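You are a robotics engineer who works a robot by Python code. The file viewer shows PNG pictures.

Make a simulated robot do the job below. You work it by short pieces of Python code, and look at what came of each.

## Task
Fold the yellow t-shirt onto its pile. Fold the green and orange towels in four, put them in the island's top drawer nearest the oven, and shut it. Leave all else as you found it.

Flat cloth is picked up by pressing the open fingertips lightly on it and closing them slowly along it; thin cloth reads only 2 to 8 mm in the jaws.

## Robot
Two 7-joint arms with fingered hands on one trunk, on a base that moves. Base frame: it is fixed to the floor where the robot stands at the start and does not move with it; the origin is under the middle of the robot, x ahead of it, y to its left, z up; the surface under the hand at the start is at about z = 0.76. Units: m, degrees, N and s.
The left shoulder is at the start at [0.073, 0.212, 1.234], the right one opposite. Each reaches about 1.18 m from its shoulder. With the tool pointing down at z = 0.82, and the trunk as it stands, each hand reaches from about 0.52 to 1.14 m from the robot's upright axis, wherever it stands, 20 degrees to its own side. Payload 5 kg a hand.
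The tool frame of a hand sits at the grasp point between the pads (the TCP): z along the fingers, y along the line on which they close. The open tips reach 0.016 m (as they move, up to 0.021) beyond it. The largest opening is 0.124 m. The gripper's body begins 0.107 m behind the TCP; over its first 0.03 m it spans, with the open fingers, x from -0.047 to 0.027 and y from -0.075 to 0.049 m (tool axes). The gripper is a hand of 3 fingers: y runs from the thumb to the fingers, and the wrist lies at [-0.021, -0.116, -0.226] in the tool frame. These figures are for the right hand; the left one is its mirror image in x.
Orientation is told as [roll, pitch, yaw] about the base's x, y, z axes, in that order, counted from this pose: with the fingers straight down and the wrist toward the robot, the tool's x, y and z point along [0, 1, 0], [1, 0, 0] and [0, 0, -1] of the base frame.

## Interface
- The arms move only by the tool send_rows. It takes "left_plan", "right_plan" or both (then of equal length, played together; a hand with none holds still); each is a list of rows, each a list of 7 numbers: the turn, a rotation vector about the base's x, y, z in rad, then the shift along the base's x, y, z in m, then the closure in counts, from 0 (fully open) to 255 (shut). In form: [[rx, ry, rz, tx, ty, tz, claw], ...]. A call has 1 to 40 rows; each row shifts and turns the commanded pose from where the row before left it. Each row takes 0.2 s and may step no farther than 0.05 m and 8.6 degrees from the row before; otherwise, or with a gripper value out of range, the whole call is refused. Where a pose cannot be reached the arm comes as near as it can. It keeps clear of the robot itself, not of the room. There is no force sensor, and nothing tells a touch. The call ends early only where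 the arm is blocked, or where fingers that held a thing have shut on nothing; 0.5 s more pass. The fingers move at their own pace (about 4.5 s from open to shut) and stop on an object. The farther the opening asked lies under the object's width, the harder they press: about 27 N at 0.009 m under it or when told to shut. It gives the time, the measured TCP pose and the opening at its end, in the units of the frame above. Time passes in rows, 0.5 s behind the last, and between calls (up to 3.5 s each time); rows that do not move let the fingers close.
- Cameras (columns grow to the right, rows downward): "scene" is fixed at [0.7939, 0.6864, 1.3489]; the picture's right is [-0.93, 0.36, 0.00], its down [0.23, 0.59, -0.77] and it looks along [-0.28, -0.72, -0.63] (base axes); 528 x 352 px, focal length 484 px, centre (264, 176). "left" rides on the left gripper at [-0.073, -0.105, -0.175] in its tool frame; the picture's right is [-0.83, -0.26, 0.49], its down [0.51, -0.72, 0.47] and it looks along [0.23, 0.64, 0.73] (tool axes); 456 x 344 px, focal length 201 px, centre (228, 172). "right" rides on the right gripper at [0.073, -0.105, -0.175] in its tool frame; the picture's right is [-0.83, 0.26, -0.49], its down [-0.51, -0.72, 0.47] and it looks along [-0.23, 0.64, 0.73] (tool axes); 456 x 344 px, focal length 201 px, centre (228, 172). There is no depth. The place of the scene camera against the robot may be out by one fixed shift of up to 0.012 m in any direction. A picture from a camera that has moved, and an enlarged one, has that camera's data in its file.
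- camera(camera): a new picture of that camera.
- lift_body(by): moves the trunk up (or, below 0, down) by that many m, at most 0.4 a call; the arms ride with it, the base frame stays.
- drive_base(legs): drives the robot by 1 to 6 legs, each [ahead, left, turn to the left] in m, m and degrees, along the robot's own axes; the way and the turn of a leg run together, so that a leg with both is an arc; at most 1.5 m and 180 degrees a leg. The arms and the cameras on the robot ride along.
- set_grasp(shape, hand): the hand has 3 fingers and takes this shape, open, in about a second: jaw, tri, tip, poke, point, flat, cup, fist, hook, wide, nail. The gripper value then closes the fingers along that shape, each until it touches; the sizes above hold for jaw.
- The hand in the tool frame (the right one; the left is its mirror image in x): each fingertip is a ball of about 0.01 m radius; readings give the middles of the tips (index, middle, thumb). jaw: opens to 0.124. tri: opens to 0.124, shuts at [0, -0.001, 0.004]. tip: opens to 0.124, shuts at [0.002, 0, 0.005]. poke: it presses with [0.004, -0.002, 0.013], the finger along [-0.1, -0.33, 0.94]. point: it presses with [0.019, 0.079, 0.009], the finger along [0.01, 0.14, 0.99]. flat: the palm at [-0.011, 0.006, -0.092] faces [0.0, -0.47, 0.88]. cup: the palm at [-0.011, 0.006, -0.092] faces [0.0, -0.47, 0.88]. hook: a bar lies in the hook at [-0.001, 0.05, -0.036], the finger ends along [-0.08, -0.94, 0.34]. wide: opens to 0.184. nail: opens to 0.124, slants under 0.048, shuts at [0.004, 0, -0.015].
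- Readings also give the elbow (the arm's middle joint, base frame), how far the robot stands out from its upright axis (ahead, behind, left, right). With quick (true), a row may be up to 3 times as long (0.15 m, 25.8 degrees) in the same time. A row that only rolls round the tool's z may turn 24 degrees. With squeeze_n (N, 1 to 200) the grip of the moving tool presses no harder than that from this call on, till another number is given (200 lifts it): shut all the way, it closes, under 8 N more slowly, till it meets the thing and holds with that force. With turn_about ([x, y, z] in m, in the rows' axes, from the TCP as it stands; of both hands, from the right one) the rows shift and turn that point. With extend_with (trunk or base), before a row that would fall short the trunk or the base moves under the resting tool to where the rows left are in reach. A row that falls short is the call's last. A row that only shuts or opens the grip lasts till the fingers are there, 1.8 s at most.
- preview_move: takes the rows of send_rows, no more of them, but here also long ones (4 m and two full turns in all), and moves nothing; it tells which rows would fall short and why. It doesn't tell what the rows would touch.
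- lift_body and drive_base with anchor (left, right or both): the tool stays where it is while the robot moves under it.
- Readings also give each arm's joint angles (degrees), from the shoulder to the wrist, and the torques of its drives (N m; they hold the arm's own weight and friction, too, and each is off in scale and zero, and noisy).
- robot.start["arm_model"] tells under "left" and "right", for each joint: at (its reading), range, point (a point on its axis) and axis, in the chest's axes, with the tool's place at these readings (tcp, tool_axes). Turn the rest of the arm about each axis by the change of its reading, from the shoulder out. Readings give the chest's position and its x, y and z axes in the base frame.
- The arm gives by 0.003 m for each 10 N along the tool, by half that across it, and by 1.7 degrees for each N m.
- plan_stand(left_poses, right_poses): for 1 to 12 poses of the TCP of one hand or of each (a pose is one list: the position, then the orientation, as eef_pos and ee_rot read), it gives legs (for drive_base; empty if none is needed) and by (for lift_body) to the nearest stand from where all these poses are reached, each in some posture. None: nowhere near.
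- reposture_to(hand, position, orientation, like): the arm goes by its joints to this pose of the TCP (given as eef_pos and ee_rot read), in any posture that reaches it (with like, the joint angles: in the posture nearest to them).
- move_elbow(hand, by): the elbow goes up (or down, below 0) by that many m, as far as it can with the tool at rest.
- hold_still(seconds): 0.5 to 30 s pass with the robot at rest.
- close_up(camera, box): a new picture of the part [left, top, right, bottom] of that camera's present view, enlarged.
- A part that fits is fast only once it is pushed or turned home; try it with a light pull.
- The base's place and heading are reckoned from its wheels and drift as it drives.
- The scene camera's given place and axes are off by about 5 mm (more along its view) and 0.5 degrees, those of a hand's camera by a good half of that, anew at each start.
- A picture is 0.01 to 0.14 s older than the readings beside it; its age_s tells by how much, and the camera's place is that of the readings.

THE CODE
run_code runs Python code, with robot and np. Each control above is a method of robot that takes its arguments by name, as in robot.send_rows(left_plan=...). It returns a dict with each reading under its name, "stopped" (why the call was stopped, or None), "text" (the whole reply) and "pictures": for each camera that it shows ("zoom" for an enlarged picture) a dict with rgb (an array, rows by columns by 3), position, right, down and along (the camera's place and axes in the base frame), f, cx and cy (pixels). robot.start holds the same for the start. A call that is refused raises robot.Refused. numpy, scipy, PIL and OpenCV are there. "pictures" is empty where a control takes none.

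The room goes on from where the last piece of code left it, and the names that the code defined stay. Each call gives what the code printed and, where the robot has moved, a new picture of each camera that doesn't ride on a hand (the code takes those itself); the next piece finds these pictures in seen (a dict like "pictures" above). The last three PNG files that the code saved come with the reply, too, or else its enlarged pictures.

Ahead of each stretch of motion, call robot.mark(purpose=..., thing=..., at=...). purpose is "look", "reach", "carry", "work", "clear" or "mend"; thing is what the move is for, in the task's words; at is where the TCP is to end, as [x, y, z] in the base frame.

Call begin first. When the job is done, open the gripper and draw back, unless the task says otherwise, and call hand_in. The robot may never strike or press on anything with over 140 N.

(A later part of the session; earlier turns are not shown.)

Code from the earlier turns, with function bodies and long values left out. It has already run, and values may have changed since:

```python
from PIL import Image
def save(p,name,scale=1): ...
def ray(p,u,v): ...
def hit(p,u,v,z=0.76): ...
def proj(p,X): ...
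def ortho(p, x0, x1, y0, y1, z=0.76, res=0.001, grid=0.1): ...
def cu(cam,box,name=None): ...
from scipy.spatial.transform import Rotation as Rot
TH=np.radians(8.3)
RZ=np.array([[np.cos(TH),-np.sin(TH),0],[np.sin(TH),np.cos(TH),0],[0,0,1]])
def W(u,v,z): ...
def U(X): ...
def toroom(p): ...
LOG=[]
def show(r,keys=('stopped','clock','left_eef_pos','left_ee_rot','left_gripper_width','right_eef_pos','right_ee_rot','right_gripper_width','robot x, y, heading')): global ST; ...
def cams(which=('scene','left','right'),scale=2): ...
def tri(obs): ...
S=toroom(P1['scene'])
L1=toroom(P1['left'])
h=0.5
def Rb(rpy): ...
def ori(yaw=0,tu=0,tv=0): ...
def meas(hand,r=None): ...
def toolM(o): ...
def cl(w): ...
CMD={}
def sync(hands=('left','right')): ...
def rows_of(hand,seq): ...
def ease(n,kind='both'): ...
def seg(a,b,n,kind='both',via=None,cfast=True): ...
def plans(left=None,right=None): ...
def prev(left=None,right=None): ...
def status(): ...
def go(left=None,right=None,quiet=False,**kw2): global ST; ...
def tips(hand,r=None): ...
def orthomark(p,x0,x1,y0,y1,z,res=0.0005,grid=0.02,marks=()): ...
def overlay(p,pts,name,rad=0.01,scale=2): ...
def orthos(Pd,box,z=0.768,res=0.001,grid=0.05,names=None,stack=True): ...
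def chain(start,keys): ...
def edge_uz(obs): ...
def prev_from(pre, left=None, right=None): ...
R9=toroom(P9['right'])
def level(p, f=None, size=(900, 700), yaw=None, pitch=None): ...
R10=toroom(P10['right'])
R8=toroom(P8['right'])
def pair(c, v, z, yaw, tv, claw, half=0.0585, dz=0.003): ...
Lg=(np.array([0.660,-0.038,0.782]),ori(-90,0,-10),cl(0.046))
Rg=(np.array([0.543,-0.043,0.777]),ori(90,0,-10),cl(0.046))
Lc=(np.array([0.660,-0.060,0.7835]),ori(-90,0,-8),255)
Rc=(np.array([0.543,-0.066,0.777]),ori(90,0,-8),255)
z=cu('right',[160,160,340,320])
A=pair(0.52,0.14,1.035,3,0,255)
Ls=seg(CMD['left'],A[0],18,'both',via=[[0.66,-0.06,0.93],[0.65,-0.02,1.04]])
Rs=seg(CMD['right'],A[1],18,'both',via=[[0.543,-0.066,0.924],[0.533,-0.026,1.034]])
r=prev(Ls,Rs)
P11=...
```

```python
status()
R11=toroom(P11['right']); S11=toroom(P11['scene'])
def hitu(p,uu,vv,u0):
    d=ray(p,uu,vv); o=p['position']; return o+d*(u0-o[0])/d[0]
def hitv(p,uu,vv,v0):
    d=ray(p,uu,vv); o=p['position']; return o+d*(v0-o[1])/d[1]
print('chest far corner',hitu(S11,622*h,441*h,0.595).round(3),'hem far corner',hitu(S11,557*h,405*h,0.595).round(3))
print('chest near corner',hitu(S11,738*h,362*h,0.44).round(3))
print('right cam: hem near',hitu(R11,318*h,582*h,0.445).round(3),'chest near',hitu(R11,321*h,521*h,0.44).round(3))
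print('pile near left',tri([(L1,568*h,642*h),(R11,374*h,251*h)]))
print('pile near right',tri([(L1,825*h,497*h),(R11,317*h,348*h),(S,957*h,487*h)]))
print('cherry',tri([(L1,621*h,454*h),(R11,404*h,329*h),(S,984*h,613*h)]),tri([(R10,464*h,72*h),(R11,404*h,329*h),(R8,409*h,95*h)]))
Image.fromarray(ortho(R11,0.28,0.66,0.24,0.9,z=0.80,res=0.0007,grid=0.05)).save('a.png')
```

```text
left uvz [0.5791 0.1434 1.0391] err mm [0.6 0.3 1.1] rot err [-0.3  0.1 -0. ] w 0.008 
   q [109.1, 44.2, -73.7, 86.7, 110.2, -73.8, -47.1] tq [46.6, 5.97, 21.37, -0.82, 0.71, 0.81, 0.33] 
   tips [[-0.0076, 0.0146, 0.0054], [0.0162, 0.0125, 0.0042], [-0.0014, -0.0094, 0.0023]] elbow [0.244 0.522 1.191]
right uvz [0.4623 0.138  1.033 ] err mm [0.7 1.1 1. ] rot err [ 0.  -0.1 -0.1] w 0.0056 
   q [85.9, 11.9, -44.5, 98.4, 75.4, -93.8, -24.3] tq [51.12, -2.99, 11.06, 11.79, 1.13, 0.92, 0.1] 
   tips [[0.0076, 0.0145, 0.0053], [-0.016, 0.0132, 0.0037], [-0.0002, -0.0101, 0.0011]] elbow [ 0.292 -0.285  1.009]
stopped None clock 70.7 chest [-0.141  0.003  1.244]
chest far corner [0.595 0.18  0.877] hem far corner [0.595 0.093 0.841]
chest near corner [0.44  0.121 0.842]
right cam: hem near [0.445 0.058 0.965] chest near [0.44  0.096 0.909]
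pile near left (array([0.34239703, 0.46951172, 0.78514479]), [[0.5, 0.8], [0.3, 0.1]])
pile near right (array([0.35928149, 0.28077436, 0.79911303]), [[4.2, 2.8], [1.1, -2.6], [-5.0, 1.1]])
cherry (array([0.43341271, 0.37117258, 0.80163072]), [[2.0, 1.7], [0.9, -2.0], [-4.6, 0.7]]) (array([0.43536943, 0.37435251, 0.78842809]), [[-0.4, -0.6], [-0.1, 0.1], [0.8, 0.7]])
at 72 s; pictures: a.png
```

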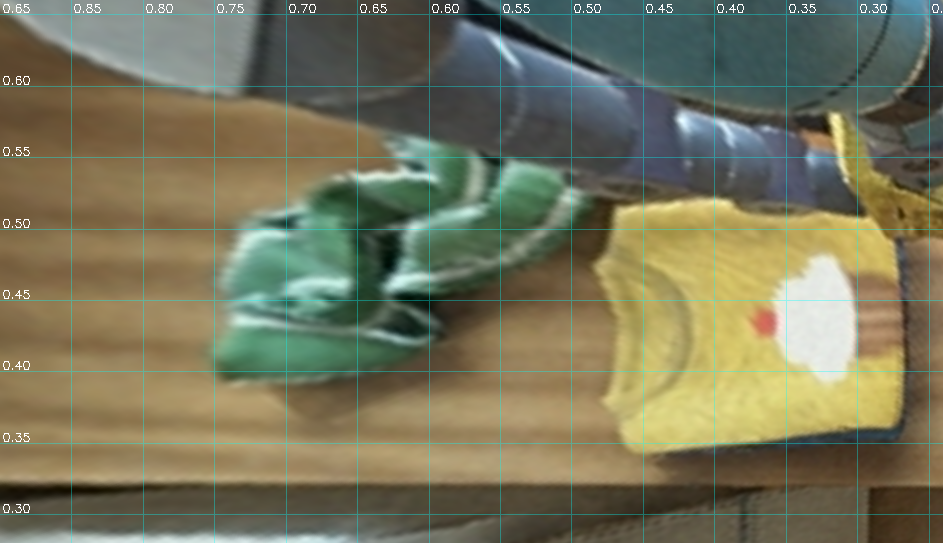

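```python
print('knob low',tri([(R10,204*h,63*h),(R8,122*h,80*h),(R11,189*h,227*h)]))
print('knob up',tri([(R9,183*h,95*h),(R11,192*h,138*h)]))
for nm,uv in {'drawer top right':(362,190),'oven low right':(365,165),'tower edge top':(432,0),'side far top':(520,0),'side/wall':(445,140),'drawer left':(48,82),'oven low left':(140,0)}.items():
    print(nm,hitv(R11,uv[0]*h,uv[1]*h,0.755).round(3))
lv=level(R11,f=300,yaw=110,pitch=-25); save(lv,'a.png')
AM=robot.start['arm_model']
def fk(hand,q,full=False):
    m=AM[hand]; T=np.eye(4); pts=[]
    for i in range(7):
        a=np.array(m['axis'][i]); a=a/np.linalg.norm(a); p=np.array(m['point'][i])
        pts.append((T@np.r_[p,1])[:3])
        Rm=Rot.from_rotvec(a*np.radians(q[i]-m['at'][i])).as_matrix()
        Ti=np.eye(4); Ti[:3,:3]=Rm; Ti[:3,3]=p-Rm@p; T=T@Ti
    tcp=(T@np.r_[m['tcp'],1])[:3]; ax=T[:3,:3]@np.array(m['tool_axes']).T
    return tcp,ax,np.array(pts)
def chest(r=None):
    r=r or ST; return U(r['chest position']), RZ.T@np.array(r['chest axes']).T
def fkw(hand,q,ch=None):
    c,A=ch or chest(); t,ax,pts=fk(hand,q); return c+A@t, A@ax, c+pts@A.T
for hnd in('left','right'):
    t,ax,pts=fkw(hnd,ST[hnd+'_joint angles']); print(hnd,t.round(3),meas(hnd)[0].round(3),'\n',pts.round(3))
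from scipy.optimize import least_squares
def ik(hand,p,o,q0,ch=None,elbow_z=None,wq=0.0005):
    lo=np.array(AM[hand]['range'])[:,0]; hi=np.array(AM[hand]['range'])[:,1]; M=toolM(o); q0=np.clip(np.array(q0,float),lo+0.5,hi-0.5)
    def f(q):
        t,ax,pts=fkw(hand,q,ch); e=[*(t-p)*10,*Rot.from_matrix(ax@M.T).as_rotvec()*3,*(wq*(q-q0))]
        if elbow_z is not None: e.append((pts[3][2]-elbow_z)*2)
        return np.array(e)
    s=least_squares(f,q0,bounds=(lo,hi)); t,ax,pts=fkw(hand,s.x,ch)
    return s.x, np.linalg.norm(t-p), np.degrees(Rot.from_matrix(ax@M.T).magnitude()), pts
for tv in(0,20):
  B=pair(0.425,0.53,0.995,5,tv,255)
  for ez in(1.0,1.1,1.2,1.3,1.4):
    q,e,er,pts=ik('left',B[0][0],B[0][1],ST['left_joint angles'],elbow_z=ez); print(tv,ez,q.round(0),round(e,4),round(er,1),pts[3].round(3))
```

```text
knob low (array([-0.12502869,  0.70971519,  0.24904351]), [[0.5, 0.1], [-0.5, 0.3], [-0.1, -0.3]])
knob up (array([-0.13215036,  0.72111285,  0.51163243]), [[0.6, 0.4], [-0.7, -0.4]])
drawer top right [0.225 0.755 0.638]
oven low right [0.211 0.755 0.694]
tower edge top [0.21  0.755 0.997]
side far top [0.319 0.755 1.068]
side/wall [0.324 0.755 0.84 ]
drawer left [-0.498  0.755  0.366]
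oven low left [-0.256  0.755  0.692]
left [0.579 0.143 1.039] [0.579 0.143 1.039] 
 [[-0.123  0.131  1.235]
 [-0.122  0.215  1.235]
 [-0.02   0.315  1.22 ]
 [ 0.244  0.522  1.191]
 [ 0.373  0.456  1.211]
 [ 0.595  0.261  1.264]
 [ 0.596  0.227  1.22 ]]
right [0.462 0.138 1.033] [0.462 0.138 1.033] 
 [[-0.124 -0.125  1.235]
 [-0.124 -0.208  1.235]
 [-0.005 -0.239  1.161]
 [ 0.292 -0.285  1.009]
 [ 0.377 -0.189  1.078]
 [ 0.489  0.023  1.258]
 [ 0.487  0.056  1.215]]
0 1.0 [  67.   50.   -3.   79.   87. -115.  -72.] 0.0007 0.1 [0.107 0.578 1.02 ]
0 1.1 [  74.   63.  -27.   79.  104. -100.  -74.] 0.0 0.0 [0.069 0.635 1.101]
0 1.2 [102.  73. -71.  79. 121. -86. -79.] 0.0 0.0 [0.052 0.661 1.2  ]
0 1.3 [ 144.   70. -127.   79.  139.  -76.  -88.] 0.0 0.0 [0.058 0.656 1.297]
0 1.4 [ 156.   65. -147.   79.  148.  -71.  -94.] 0.001 0.2 [0.069 0.641 1.345]
20 1.0 [  71.   53.  -14.   87.   76. -115.  -69.] 0.0014 0.3 [0.108 0.589 1.042]
20 1.1 [  78.   61.  -30.   87.   86. -105.  -67.] 0.0 0.0 [0.088 0.625 1.102]
20 1.2 [104.  70. -70.  87. 101. -91. -68.] 0.0 0.0 [0.07  0.654 1.2  ]
20 1.3 [ 141.   69. -120.   87.  115.  -77.  -72.] 0.0 0.0 [0.069 0.651 1.298]
20 1.4 [ 159.   62. -147.   87.  127.  -68.  -78.] 0.0006 0.1 [0.08  0.629 1.37 ]
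at 72 s; pictures: a.png
```

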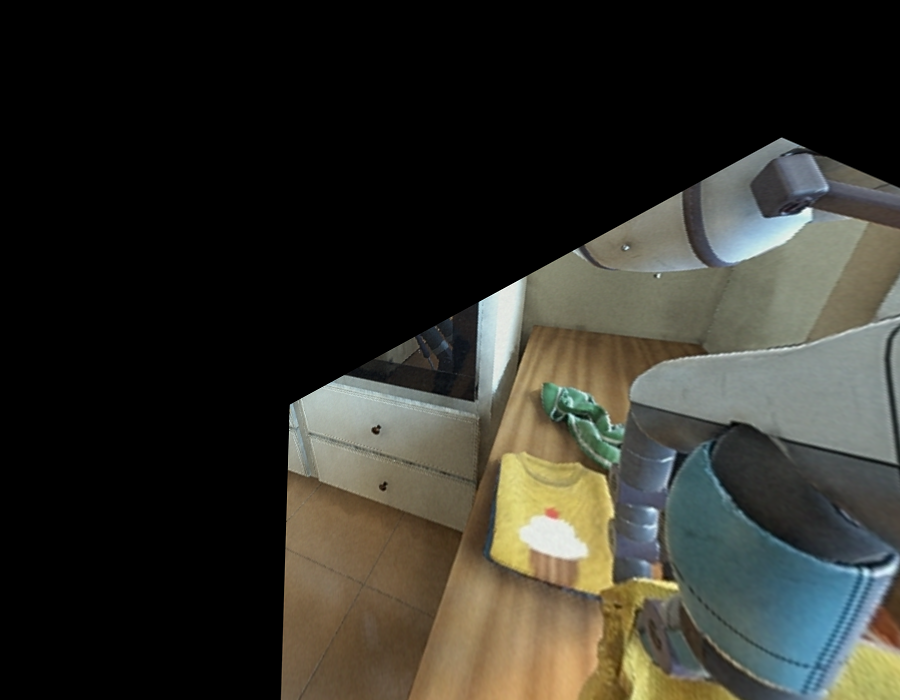

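```python
def basepose(r=None):
    r=r or ST; x,y,hd=r['robot x, y, heading']; p=U([x,y,0]); return np.array([p[0],p[1],hd-np.degrees(TH)])
def drive(legs,**kw):
    global ST
    old={hnd:meas(hnd) for hnd in('left','right')}
    r=robot.drive_base(legs=legs,**kw); ST=r; LOG.append({k:v for k,v in r.items() if k!='pictures'})
    if r['stopped']: print('STOPPED',r['text'])
    sync(); print('base',basepose().round(3),'stands out',r['stands out'])
    return r
robot.mark(purpose='carry',thing='yellow t-shirt, to its pile',at=list(W(0.50,0.32,0.84)))
drive([[0.0,-0.08,15]]); status()
B=pair(0.423,0.54,0.998,5,0,255); C=pair(0.443,0.305,0.826,5,28,255)
for ez in(1.1,1.2,1.3):
    q,e,er,pts=ik('left',B[0][0],B[0][1],ST['left_joint angles'],elbow_z=ez); print(ez,q.round(0),round(e,4),round(er,1),pts[3].round(3))
Ls=seg(CMD['left'],B[0],12,via=B[0][0]+[0.005,-0.08,0.045])+seg(B[0],C[0],12); Rs=seg(CMD['right'],B[1],12,via=B[1][0]+[0.005,-0.08,0.045])+seg(B[1],C[1],12)
r=prev(Ls,Rs)
P12=cams(('right',))
```

```text
base [-0.185 -0.074 14.8  ] stands out [0.85, 0.26, 0.61, 0.37]
left uvz [0.526  0.2631 1.0392] err mm [0. 0. 0.] rot err [0. 0. 0.] w 0.0078 
   q [109.1, 44.2, -73.7, 86.7, 110.2, -73.9, -47.1] tq [47.05, 6.03, 21.24, -1.24, 0.61, 0.71, 0.35] 
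   tips [[-0.0076, 0.0146, 0.0054], [0.0151, 0.0115, 0.0041], [-0.0006, -0.0085, 0.002]] elbow [0.103 0.541 1.191]
right uvz [0.4146 0.2275 1.033 ] err mm [0. 0. 0.] rot err [0. 0. 0.] w 0.0056 
   q [85.9, 11.9, -44.5, 98.4, 75.4, -93.7, -24.3] tq [50.78, -4.21, 11.11, 12.59, 1.23, 0.9, 0.02] 
   tips [[0.0076, 0.0145, 0.0053], [-0.016, 0.0132, 0.0037], [0.0004, -0.0095, 0.002]] elbow [ 0.36  -0.225  1.009]
stopped None clock 73.5 chest [-0.132 -0.061  1.244]
1.1 [  92.   42.  -34.   59.   92. -111.  -85.] 0.0001 0.0 [0.088 0.531 1.102]
1.2 [110.  50. -76.  59. 119. -95. -90.] 0.0 0.0 [0.06  0.568 1.2  ]
1.3 [ 131.   49. -118.   59.  144.  -84.  -99.] 0.0001 0.0 [0.067 0.562 1.298]
left_plan 24 max step 0.034 3.0
right_plan 24 max step 0.037 3.0
every row is in reach
left fingertips at the last pose, as now bent (base frame): [[0.445, 0.368, 0.818], [0.468, 0.374, 0.82], [0.448, 0.388, 0.831]]
right fingertips at the last pose, as now bent (base frame): [[0.326, 0.365, 0.825], [0.35, 0.369, 0.825], [0.338, 0.345, 0.816]]
at 74 s; pictures: scene, right.png
```

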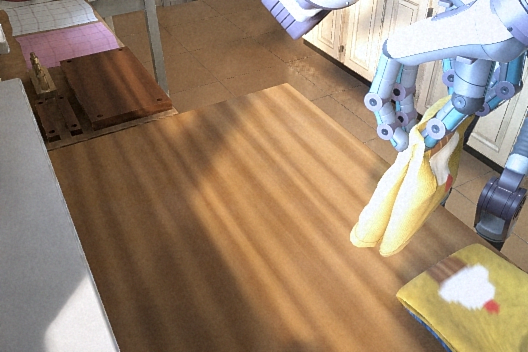

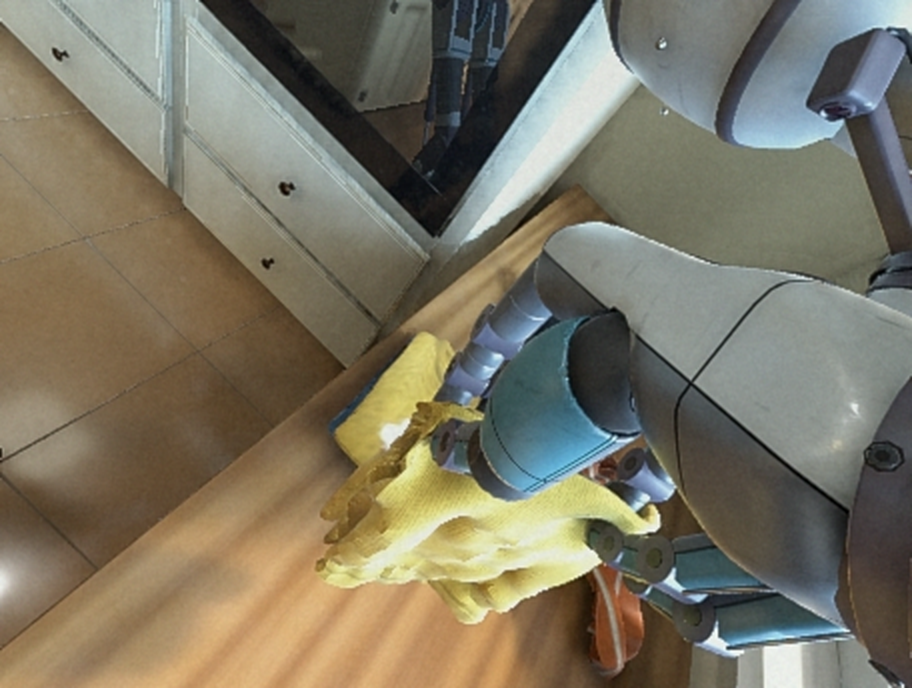

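```python
def onpile(v,z,tv): return pair(0.434-0.087*(v-0.382),v,z,5,tv,255)
B=onpile(0.55,1.002,0)
Ls=seg(CMD['left'],B[0],13,'both',via=B[0][0]+[0.006,-0.07,0.045]); Rs=seg(CMD['right'],B[1],13,'both',via=B[1][0]+[0.006,-0.07,0.045])
path=[(0.546,0.994,0),(0.537,0.984,1),(0.524,0.973,2),(0.508,0.962,4),(0.49,0.950,6),(0.47,0.937,8),(0.45,0.924,11),(0.43,0.910,14),(0.41,0.896,17),(0.39,0.882,20),(0.371,0.868,22),(0.354,0.856,24),(0.34,0.846,26),(0.329,0.839,27),(0.322,0.835,28)]
for x in path:
    a,b=onpile(*x); Ls.append(a); Rs.append(b)
r=prev(Ls,Rs)
if 'fall short' not in r['text']:
    go(Ls,Rs)
    P13=cams()
```

```text
left_plan 28 max step 0.033 3.0
right_plan 28 max step 0.037 3.0
every row is in reach
left fingertips at the last pose, as now bent (base frame): [[0.439, 0.384, 0.827], [0.461, 0.391, 0.829], [0.442, 0.404, 0.84]]
right fingertips at the last pose, as now bent (base frame): [[0.32, 0.381, 0.834], [0.344, 0.386, 0.834], [0.332, 0.361, 0.825]]
left uvz [0.4967 0.3273 0.8382] err mm [-0.8  0.2  0.2] rot err [-0.1 -0.1 -0.2] w 0.0073 
   q [103.3, 40.3, -85.6, 85.6, 87.1, -79.1, -55.9] tq [46.16, 7.18, 20.78, -0.17, 0.31, 0.19, 0.23] 
   tips [[-0.007, 0.0134, 0.0049], [0.0149, 0.0111, 0.0039], [-0.0006, -0.0085, 0.002]] elbow [0.122 0.519 1.142]
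right uvz [0.3808 0.3176 0.8316] err mm [-0.1  0.6 -0.4] rot err [ 0.1  0.4 -0. ] w 0.0054 
   q [90.2, 25.3, -86.6, 97.5, 84.0, -21.2, -21.3] tq [48.09, -1.7, 14.63, 11.0, 0.73, 1.24, 0.11] 
   tips [[0.0076, 0.0145, 0.0053], [-0.016, 0.0132, 0.0037], [-0.0001, -0.0086, 0.0018]] elbow [ 0.369 -0.325  1.031]
stopped None clock 80.5 chest [-0.132 -0.06   1.244]
at 81 s; pictures: scene, scene.png, left.png, right.png
```

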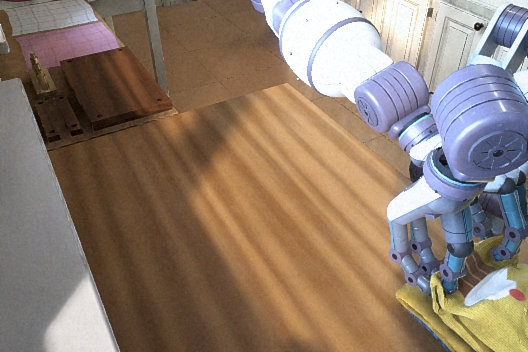

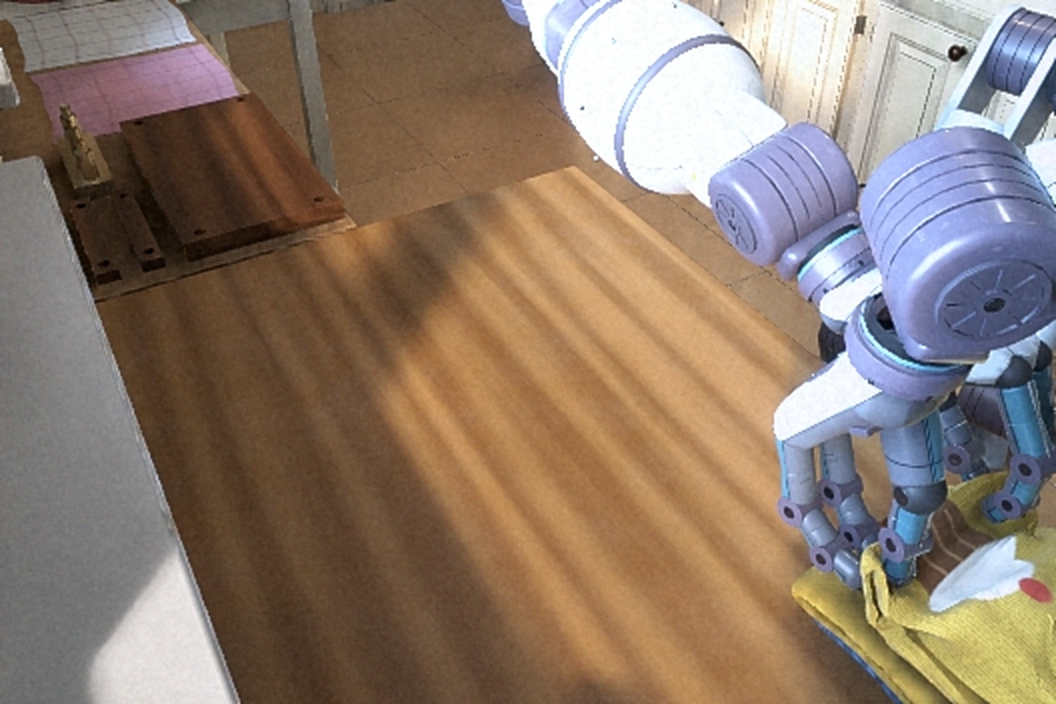

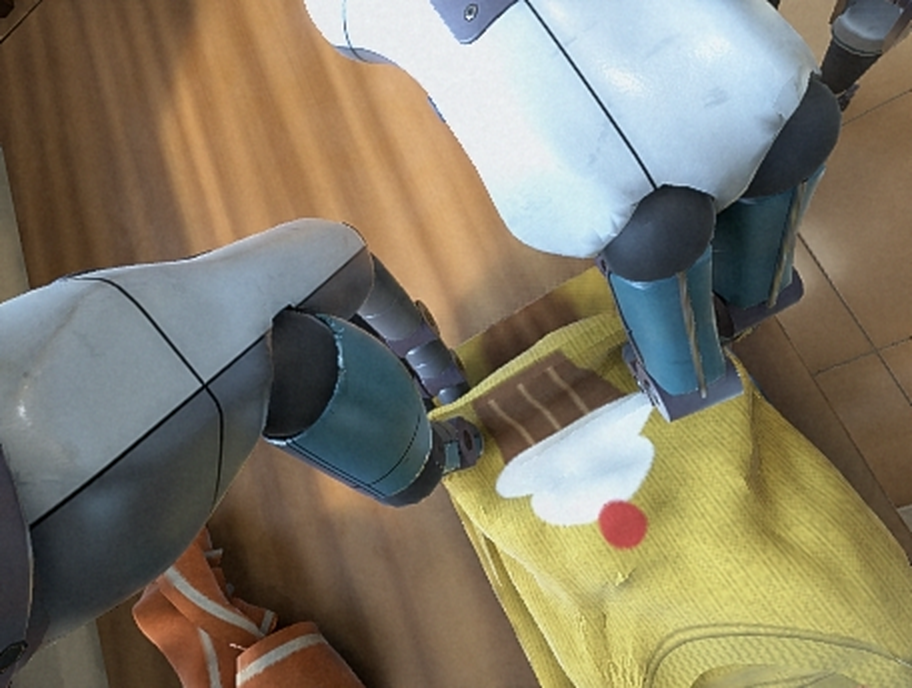

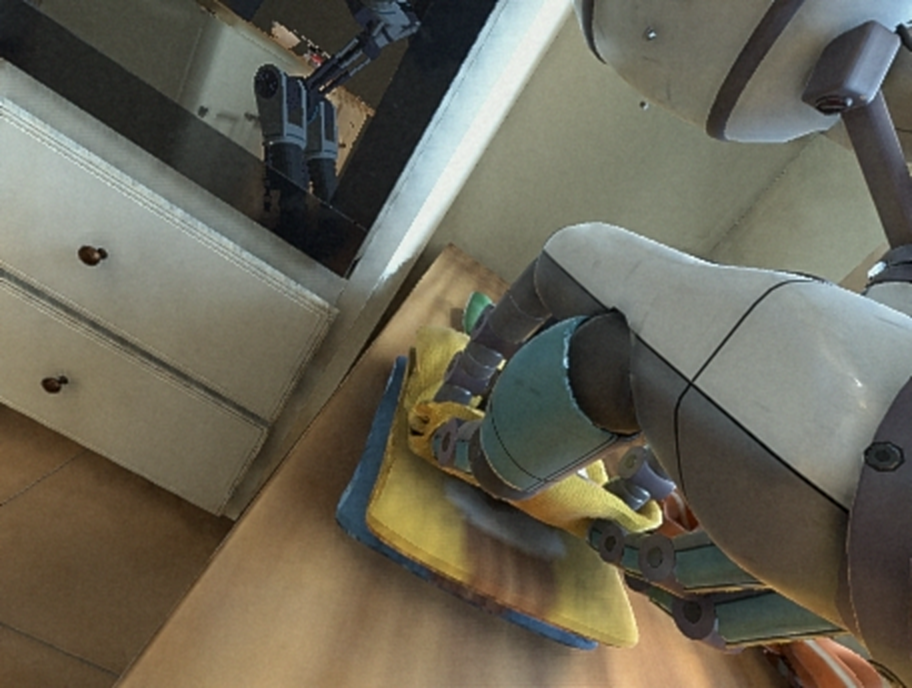

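```python
def op(v,z,tv,c):
    a,b=onpile(v,z,tv); return (a[0],a[1],c),(b[0],b[1],c)
k1=op(0.306,0.824,28,255); k2=op(0.295,0.825,22,cl(0.032)); k3=op(0.262,0.832,16,cl(0.032)); k4=op(0.245,0.875,8,cl(0.04))
Ls=seg(CMD['left'],k1[0],3,'lin')+seg(k1[0],k2[0],5,'lin')+seg(k2[0],k3[0],3,'lin')+seg(k3[0],k4[0],3,'lin')
Rs=seg(CMD['right'],k1[1],3,'lin')+seg(k1[1],k2[1],5,'lin')+seg(k2[1],k3[1],3,'lin')+seg(k3[1],k4[1],3,'lin')
Lh=(np.array([0.50,0.40,0.99]),ori(10,-10),cl(0.04)); Rh=(np.array([0.50,-0.10,0.98]),ori(40,0),cl(0.04))
Ls+=seg(k4[0],Lh,17,'both',via=[0.52,0.26,0.98]); Rs+=seg(k4[1],Rh,14,'out',via=[0.39,0.1,0.97])
r=prev(Ls,Rs)
if 'fall short' not in r['text']:
    robot.mark(purpose='clear',thing='yellow t-shirt',at=list(W(*Lh[0])))
    go(Ls,Rs)
    P14=cams()
```

```text
left_plan 31 max step 0.015 7.3
right_plan 31 max step 0.038 6.2
every row is in reach
left fingertips at the last pose, as now bent (base frame): [[0.451, 0.466, 0.982], [0.441, 0.486, 0.984], [0.428, 0.465, 0.989]]
right fingertips at the last pose, as now bent (base frame): [[0.512, -0.01, 0.975], [0.529, -0.027, 0.976], [0.503, -0.033, 0.978]]
left uvz [0.4993 0.4016 0.9892] err mm [-0.7  1.6 -0.8] rot err [-0.2  0.1 -0. ] w 0.0377 
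   q [109.9, 55.6, -80.1, 100.4, 67.9, -74.4, 40.6] tq [41.47, 6.13, 21.29, -1.45, -0.57, 0.57, 0.32] 
   tips [[-0.0074, 0.0296, 0.0053], [0.0155, 0.0291, 0.0047], [-0.0002, -0.0306, 0.0034]] elbow [0.021 0.588 1.201]
right uvz [ 0.4997 -0.0987  0.9801] err mm [-0.3  1.3  0.1] rot err [0.  0.1 0.3] w 0.0381 
   q [108.8, 65.0, -83.8, 124.5, 63.5, -60.7, 39.8] tq [37.77, 1.91, 15.06, 2.56, -0.8, 0.82, 0.15] 
   tips [[0.0078, 0.0303, 0.0051], [-0.0162, 0.0297, 0.0057], [0.0001, -0.0309, 0.0039]] elbow [ 0.272 -0.606  1.203]
stopped None clock 88.0 chest [-0.132 -0.06   1.244]
at 88 s; pictures: scene, scene.png, left.png, right.png
```

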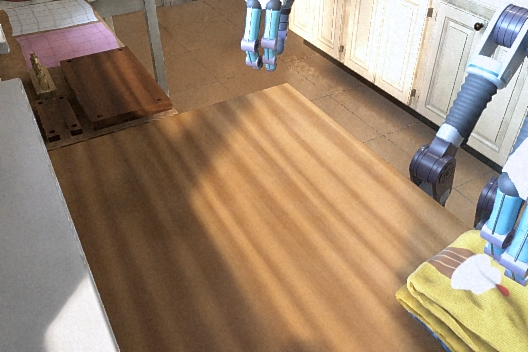

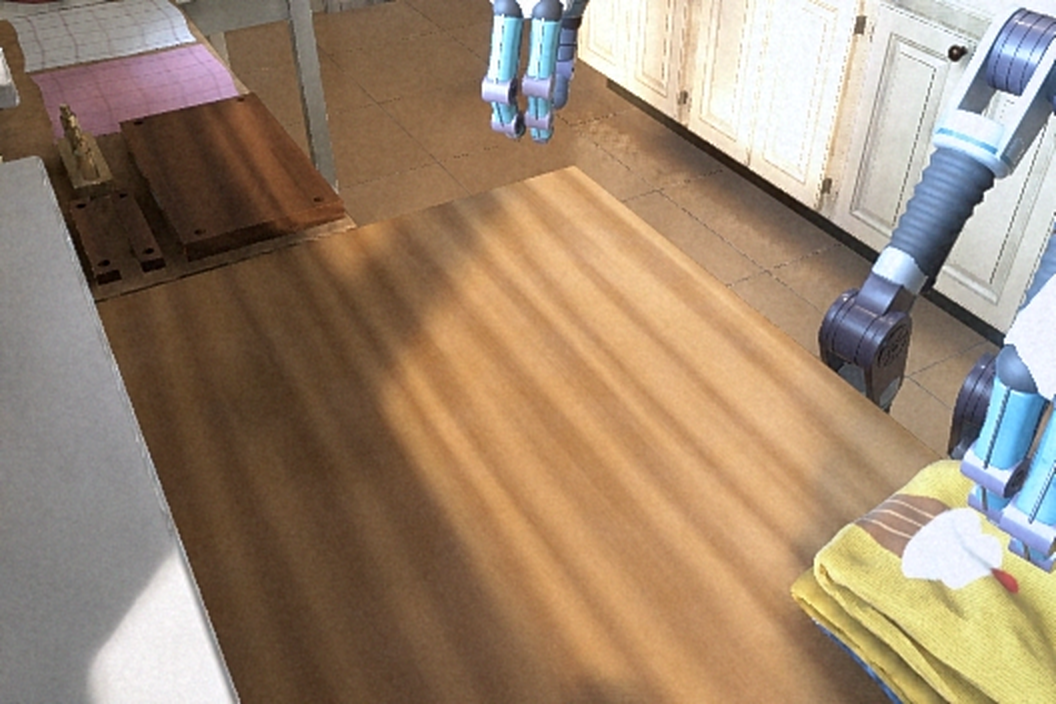

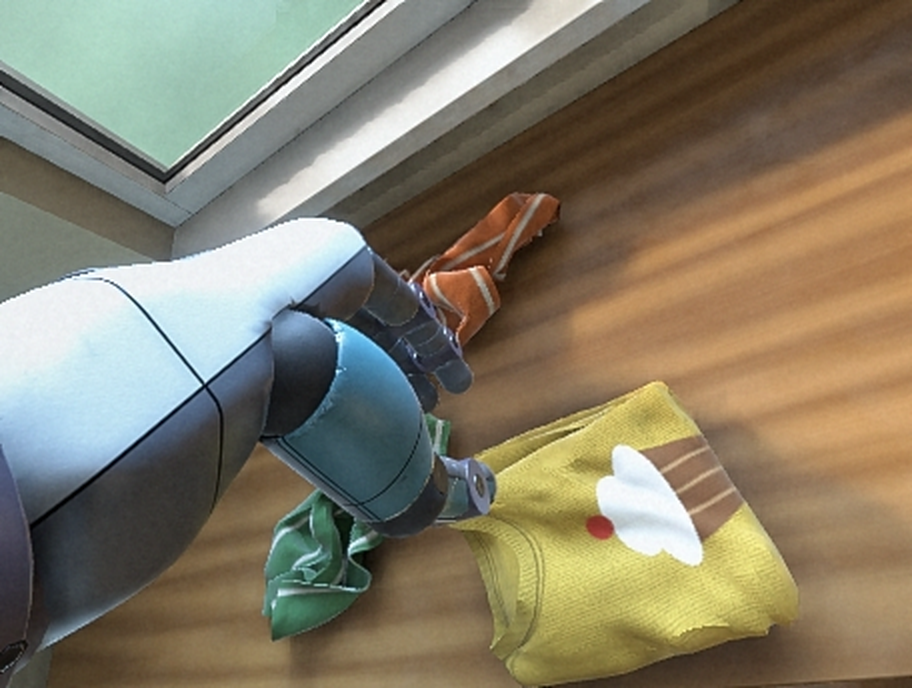

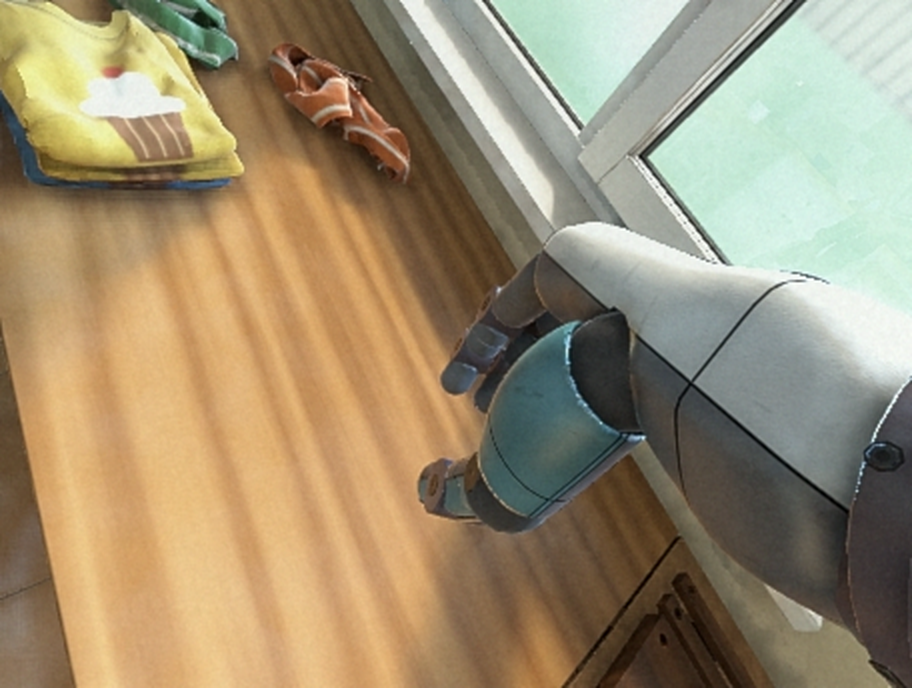

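```python
zg=toroom(cu('left',[115,200,245,330])); save(zg,'a.png',2)
zo=toroom(cu('left',[180,85,300,185])); save(zo,'b.png',2)
zo2=toroom(cu('right',[120,10,220,100])); save(zo2,'c.png',2)
```

```text
at 88 s; pictures: a.png, b.png, c.png
```

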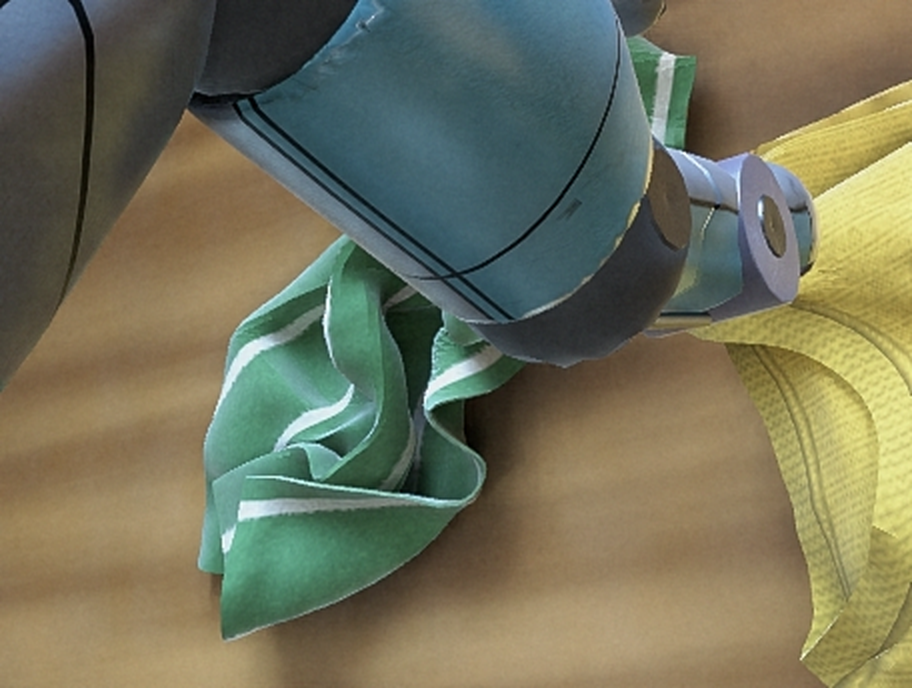

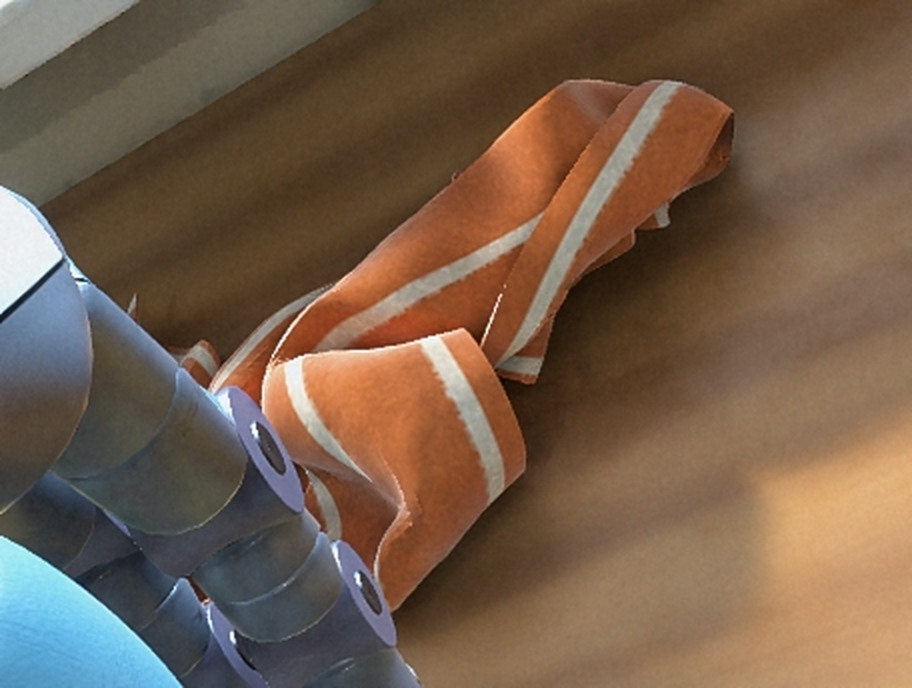

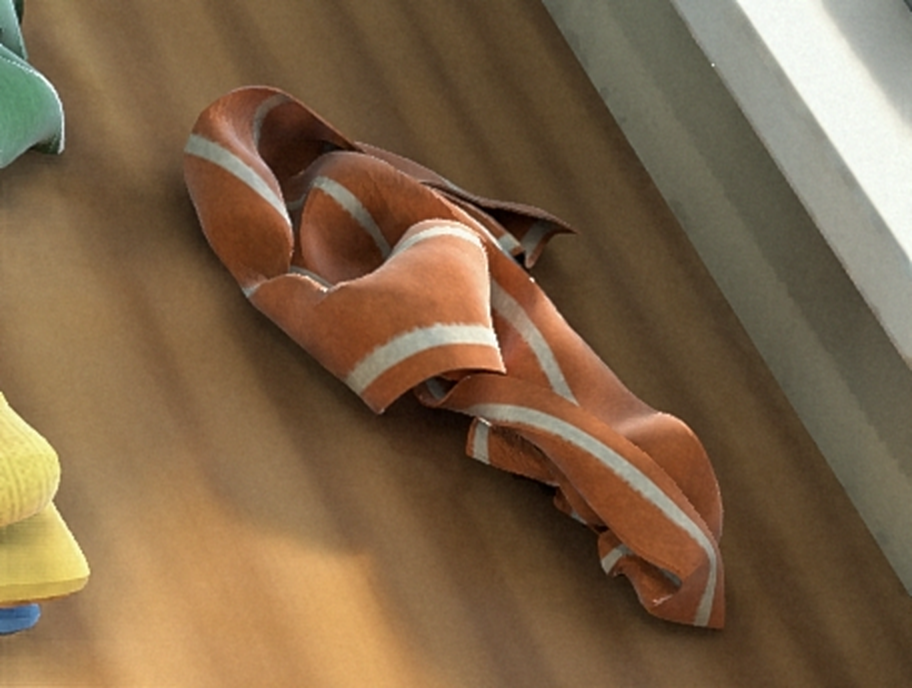

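```python
zg2=toroom(cu('right',[50,0,130,50])); save(zg2,'a.png',2)
zp=toroom(cu('right',[0,0,140,105])); save(zp,'b.png',2)
L14=toroom(P14['left'])
Image.fromarray(ortho(L14,0.30,0.92,0.2,0.9,z=0.78,res=0.0008,grid=0.05)).save('c.png')
```

```text
at 88 s; pictures: a.png, b.png, c.png
```

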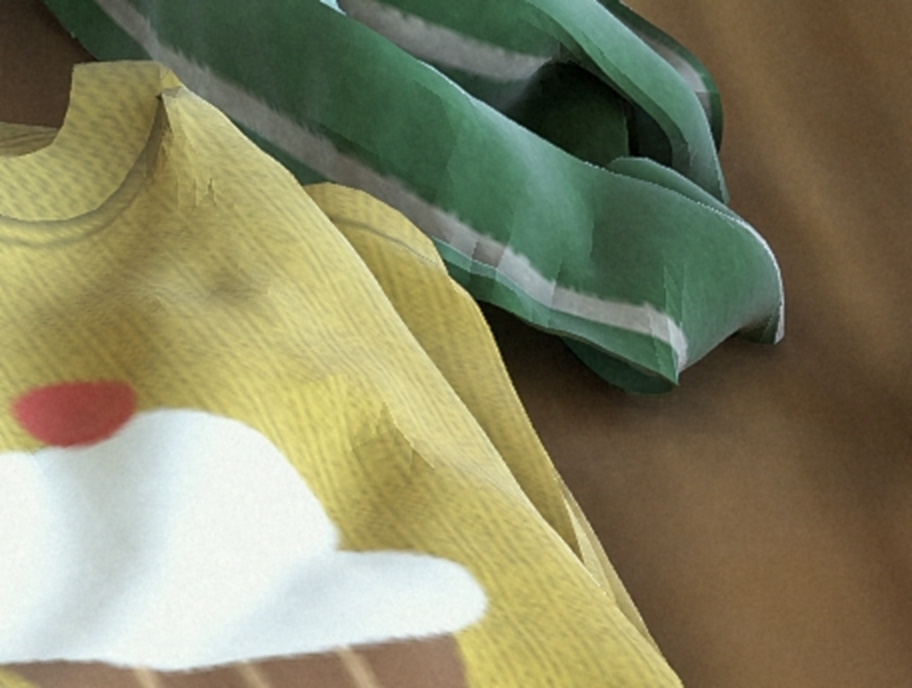

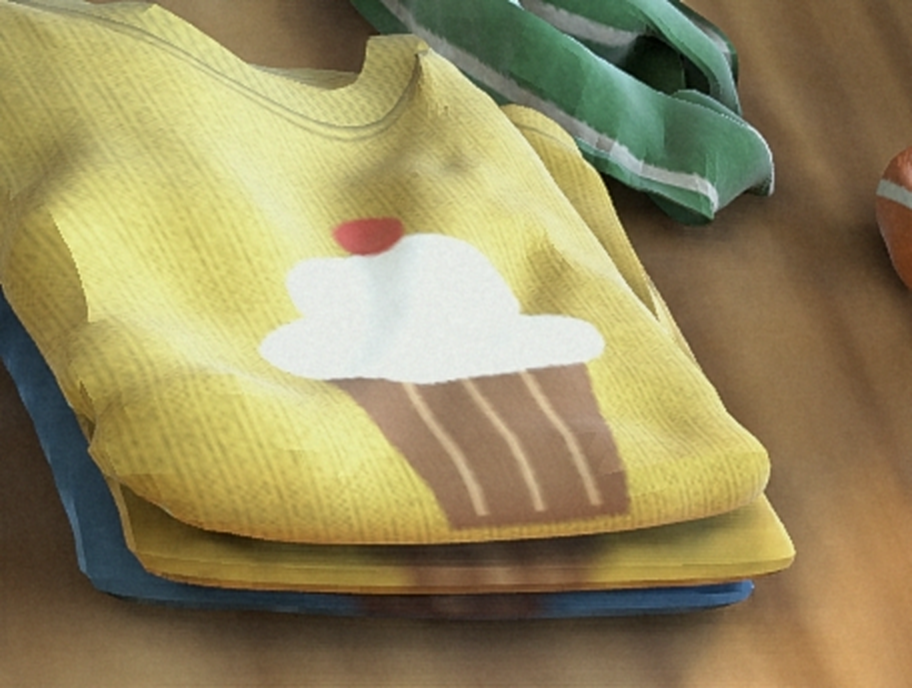

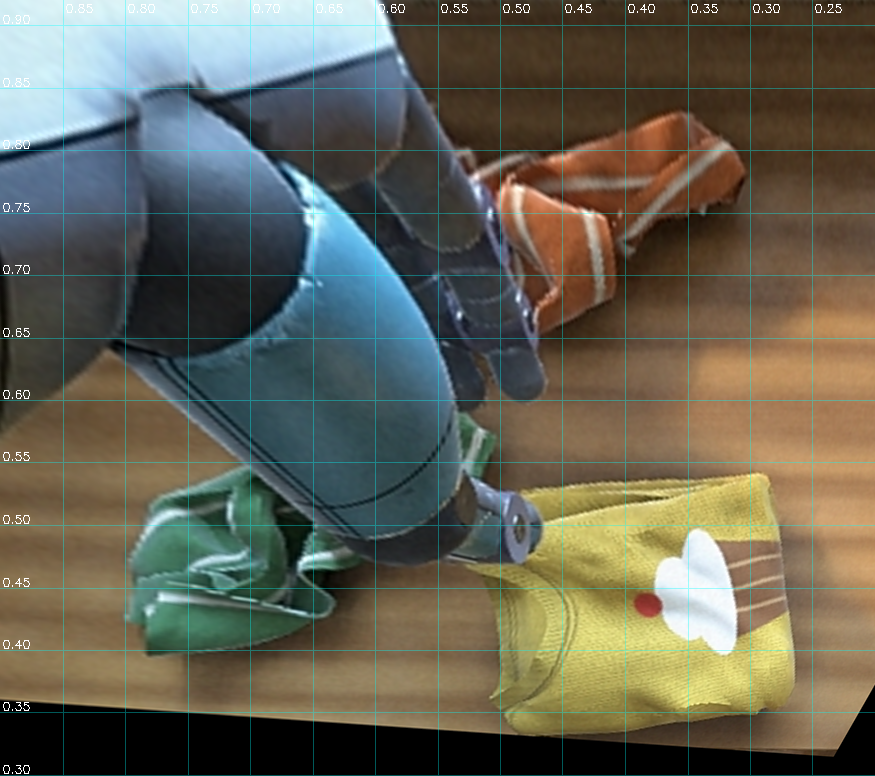

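```python
print('A',tri([(zg,695*h,57*h),(zg2,678*h,385*h)]))
def crop(p,box,name,scale=8):
    im=Image.fromarray(p['rgb']).crop(box); im=im.resize((im.width*scale,im.height*scale),Image.BICUBIC); im.save(name)
crop(L1,(115,240,205,344),'a.png',7); crop(R11,(215,85,270,160),'b.png',9)
for z_ in (0.78,0.80,0.82):
    print(z_,hit(zg,246*h,477*h,z_).round(3),hit(zg,222*h,640*h,z_).round(3),hit(zg,470*h,500*h,z_).round(3))
for yaw in(0,20,40):
  for ez in(0.85,1.0):
    q,e,er,pts=ik('left',np.array([0.45,0.76,0.81]),ori(yaw),robot.start['left_joint angles'],elbow_z=ez)
    a,b=pts[3],pts[5]; ts=np.linspace(0,1,20)[:,None]; line=a+(b-a)*ts
    d=np.hypot(np.maximum(line[:,0]-0.235,0),np.maximum(0.74-line[:,1],0)).min()
    print(yaw,ez,q.round(0),round(e,4),'elbow',a.round(3),'wrist',b.round(3),'clear',round(d,3))
```

```text
A (array([0.57690492, 0.51263624, 0.75967702]), [[0.2, 1.5], [3.2, 0.2]])
0.78 [0.456 0.769 0.78 ] [0.395 0.784 0.78 ] [0.428 0.642 0.78 ]
0.8 [0.455 0.746 0.8  ] [0.397 0.76  0.8  ] [0.428 0.625 0.8  ]
0.82 [0.454 0.723 0.82 ] [0.4   0.736 0.82 ] [0.429 0.609 0.82 ]
0 0.85 [ 68.  26.  26.  62.  29. -83. -48.] 0.0032 elbow [0.06  0.442 0.932] wrist [0.331 0.777 1.034] clear 0.051
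0 1.0 [ 65.  48. -13.  60.  64. -66. -32.] 0.0001 elbow [-0.039  0.546  0.999] wrist [0.334 0.781 1.035] clear 0.021
20 0.85 [ 64.  23.  26.  69.  18. -78. -27.] 0.0019 elbow [0.054 0.418 0.906] wrist [0.332 0.738 1.034] clear 0.075
20 1.0 [ 62.  51. -17.  68.  53. -61.  -2.] 0.0001 elbow [-0.066  0.554  0.999] wrist [0.334 0.74  1.035] clear 0.042
40 0.85 [ 63.  21.  25.  73.   5. -76.  -6.] 0.0013 elbow [0.056 0.398 0.892] wrist [0.346 0.7   1.035] clear 0.108
40 1.0 [ 62.  51. -21.  73.  38. -64.  27.] 0.0 elbow [-0.069  0.554  0.999] wrist [0.348 0.702 1.035] clear 0.073
at 88 s; pictures: a.png, b.png
```

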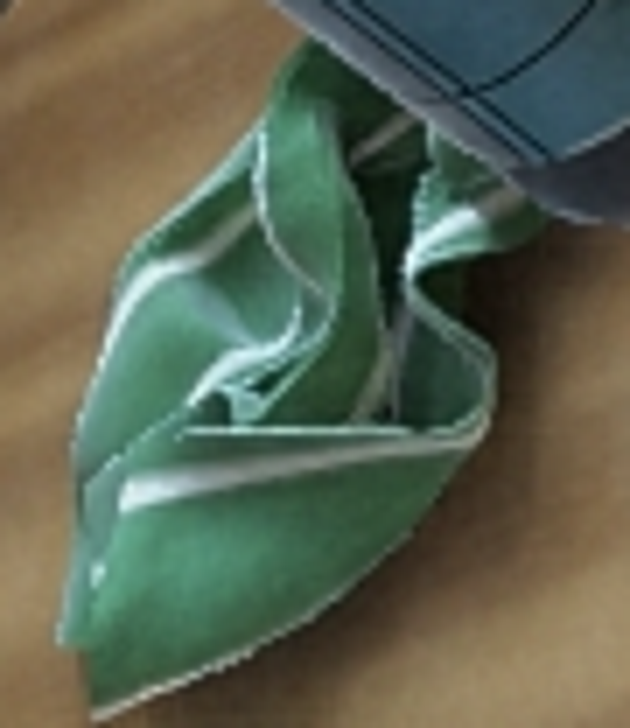

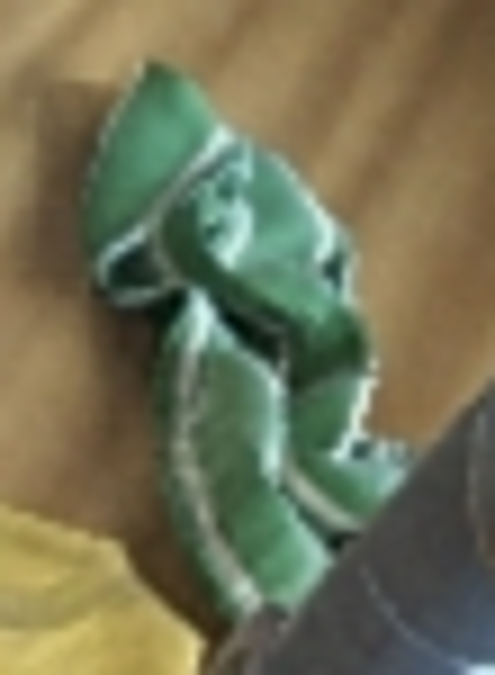

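```python
def call(fn,**kw):
    global ST
    r=getattr(robot,fn)(**kw); ST=r; LOG.append({k:v for k,v in r.items() if k!='pictures'})
    if r['stopped']: print('STOPPED',r['text'])
    return r
robot.mark(purpose='reach',thing='green towel, corner',at=list(W(0.575,0.525,0.78)))
call('move_elbow',hand='left',by=-0.17); status()
Lh=(np.array([0.585,0.545,0.865]),ori(-20,0),cl(0.03))
Ls=seg(CMD['left'],Lh,10,'both',via=[0.58,0.52,0.96])
r=prev(Ls)
if 'fall short' not in r['text']:
    go(Ls)
    P15=cams(('left',))
    za=toroom(cu('left',[190,200,370,344])); save(za,'a.png',2)
```

```text
left uvz [0.4992 0.4012 0.9895] err mm [-0.8  1.2 -0.5] rot err [ 0.   0.1 -0.2] w 0.0377 
   q [78.7, 41.8, -33.5, 100.4, 48.3, -96.9, 26.7] tq [41.66, 14.77, 17.06, 4.31, -0.52, 0.67, 0.38] 
   tips [[-0.0074, 0.0296, 0.0053], [0.0155, 0.0291, 0.0047], [-0.0002, -0.0306, 0.0034]] elbow [0.049 0.522 1.027]
right uvz [ 0.4995 -0.0986  0.9803] err mm [-0.5  1.4  0.3] rot err [0.  0.1 0.3] w 0.0381 
   q [108.8, 65.0, -83.9, 124.5, 63.5, -60.6, 39.8] tq [37.22, 1.14, 14.73, 2.71, -0.74, 0.93, 0.09] 
   tips [[0.0078, 0.0303, 0.0051], [-0.0162, 0.0297, 0.0057], [0.0001, -0.0309, 0.0039]] elbow [ 0.272 -0.606  1.203]
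stopped None clock 90.2 chest [-0.132 -0.06   1.245]
left_plan 10 max step 0.029 4.1
every row is in reach
left fingertips at the last pose, as now bent (base frame): [[0.527, 0.611, 0.86], [0.531, 0.634, 0.86], [0.469, 0.631, 0.861]]
left uvz [0.5839 0.5459 0.8647] err mm [-1.1  0.9 -0.3] rot err [-0.1  0.3  0. ] w 0.0313 
   q [77.4, 39.1, -29.1, 66.1, 66.7, -71.1, -30.5] tq [45.07, 18.47, 14.72, 7.79, 0.59, 0.75, 0.42] 
   tips [[-0.008, 0.0248, 0.0048], [0.0162, 0.0256, 0.0054], [-0.0004, -0.0257, 0.0027]] elbow [0.059 0.508 1.013]
right uvz [ 0.4997 -0.0992  0.9799] err mm [-0.3  0.8 -0.1] rot err [0.  0.1 0.3] w 0.0381 
   q [108.8, 65.0, -83.9, 124.5, 63.5, -60.6, 39.8] tq [36.02, 1.02, 15.44, 1.61, -0.65, 1.17, 0.03] 
   tips [[0.0078, 0.0303, 0.0051], [-0.0162, 0.0297, 0.0057], [0.0001, -0.0309, 0.0039]] elbow [ 0.272 -0.606  1.203]
stopped None clock 92.6 chest [-0.132 -0.06   1.245]
at 93 s; pictures: scene, left.png, a.png
```

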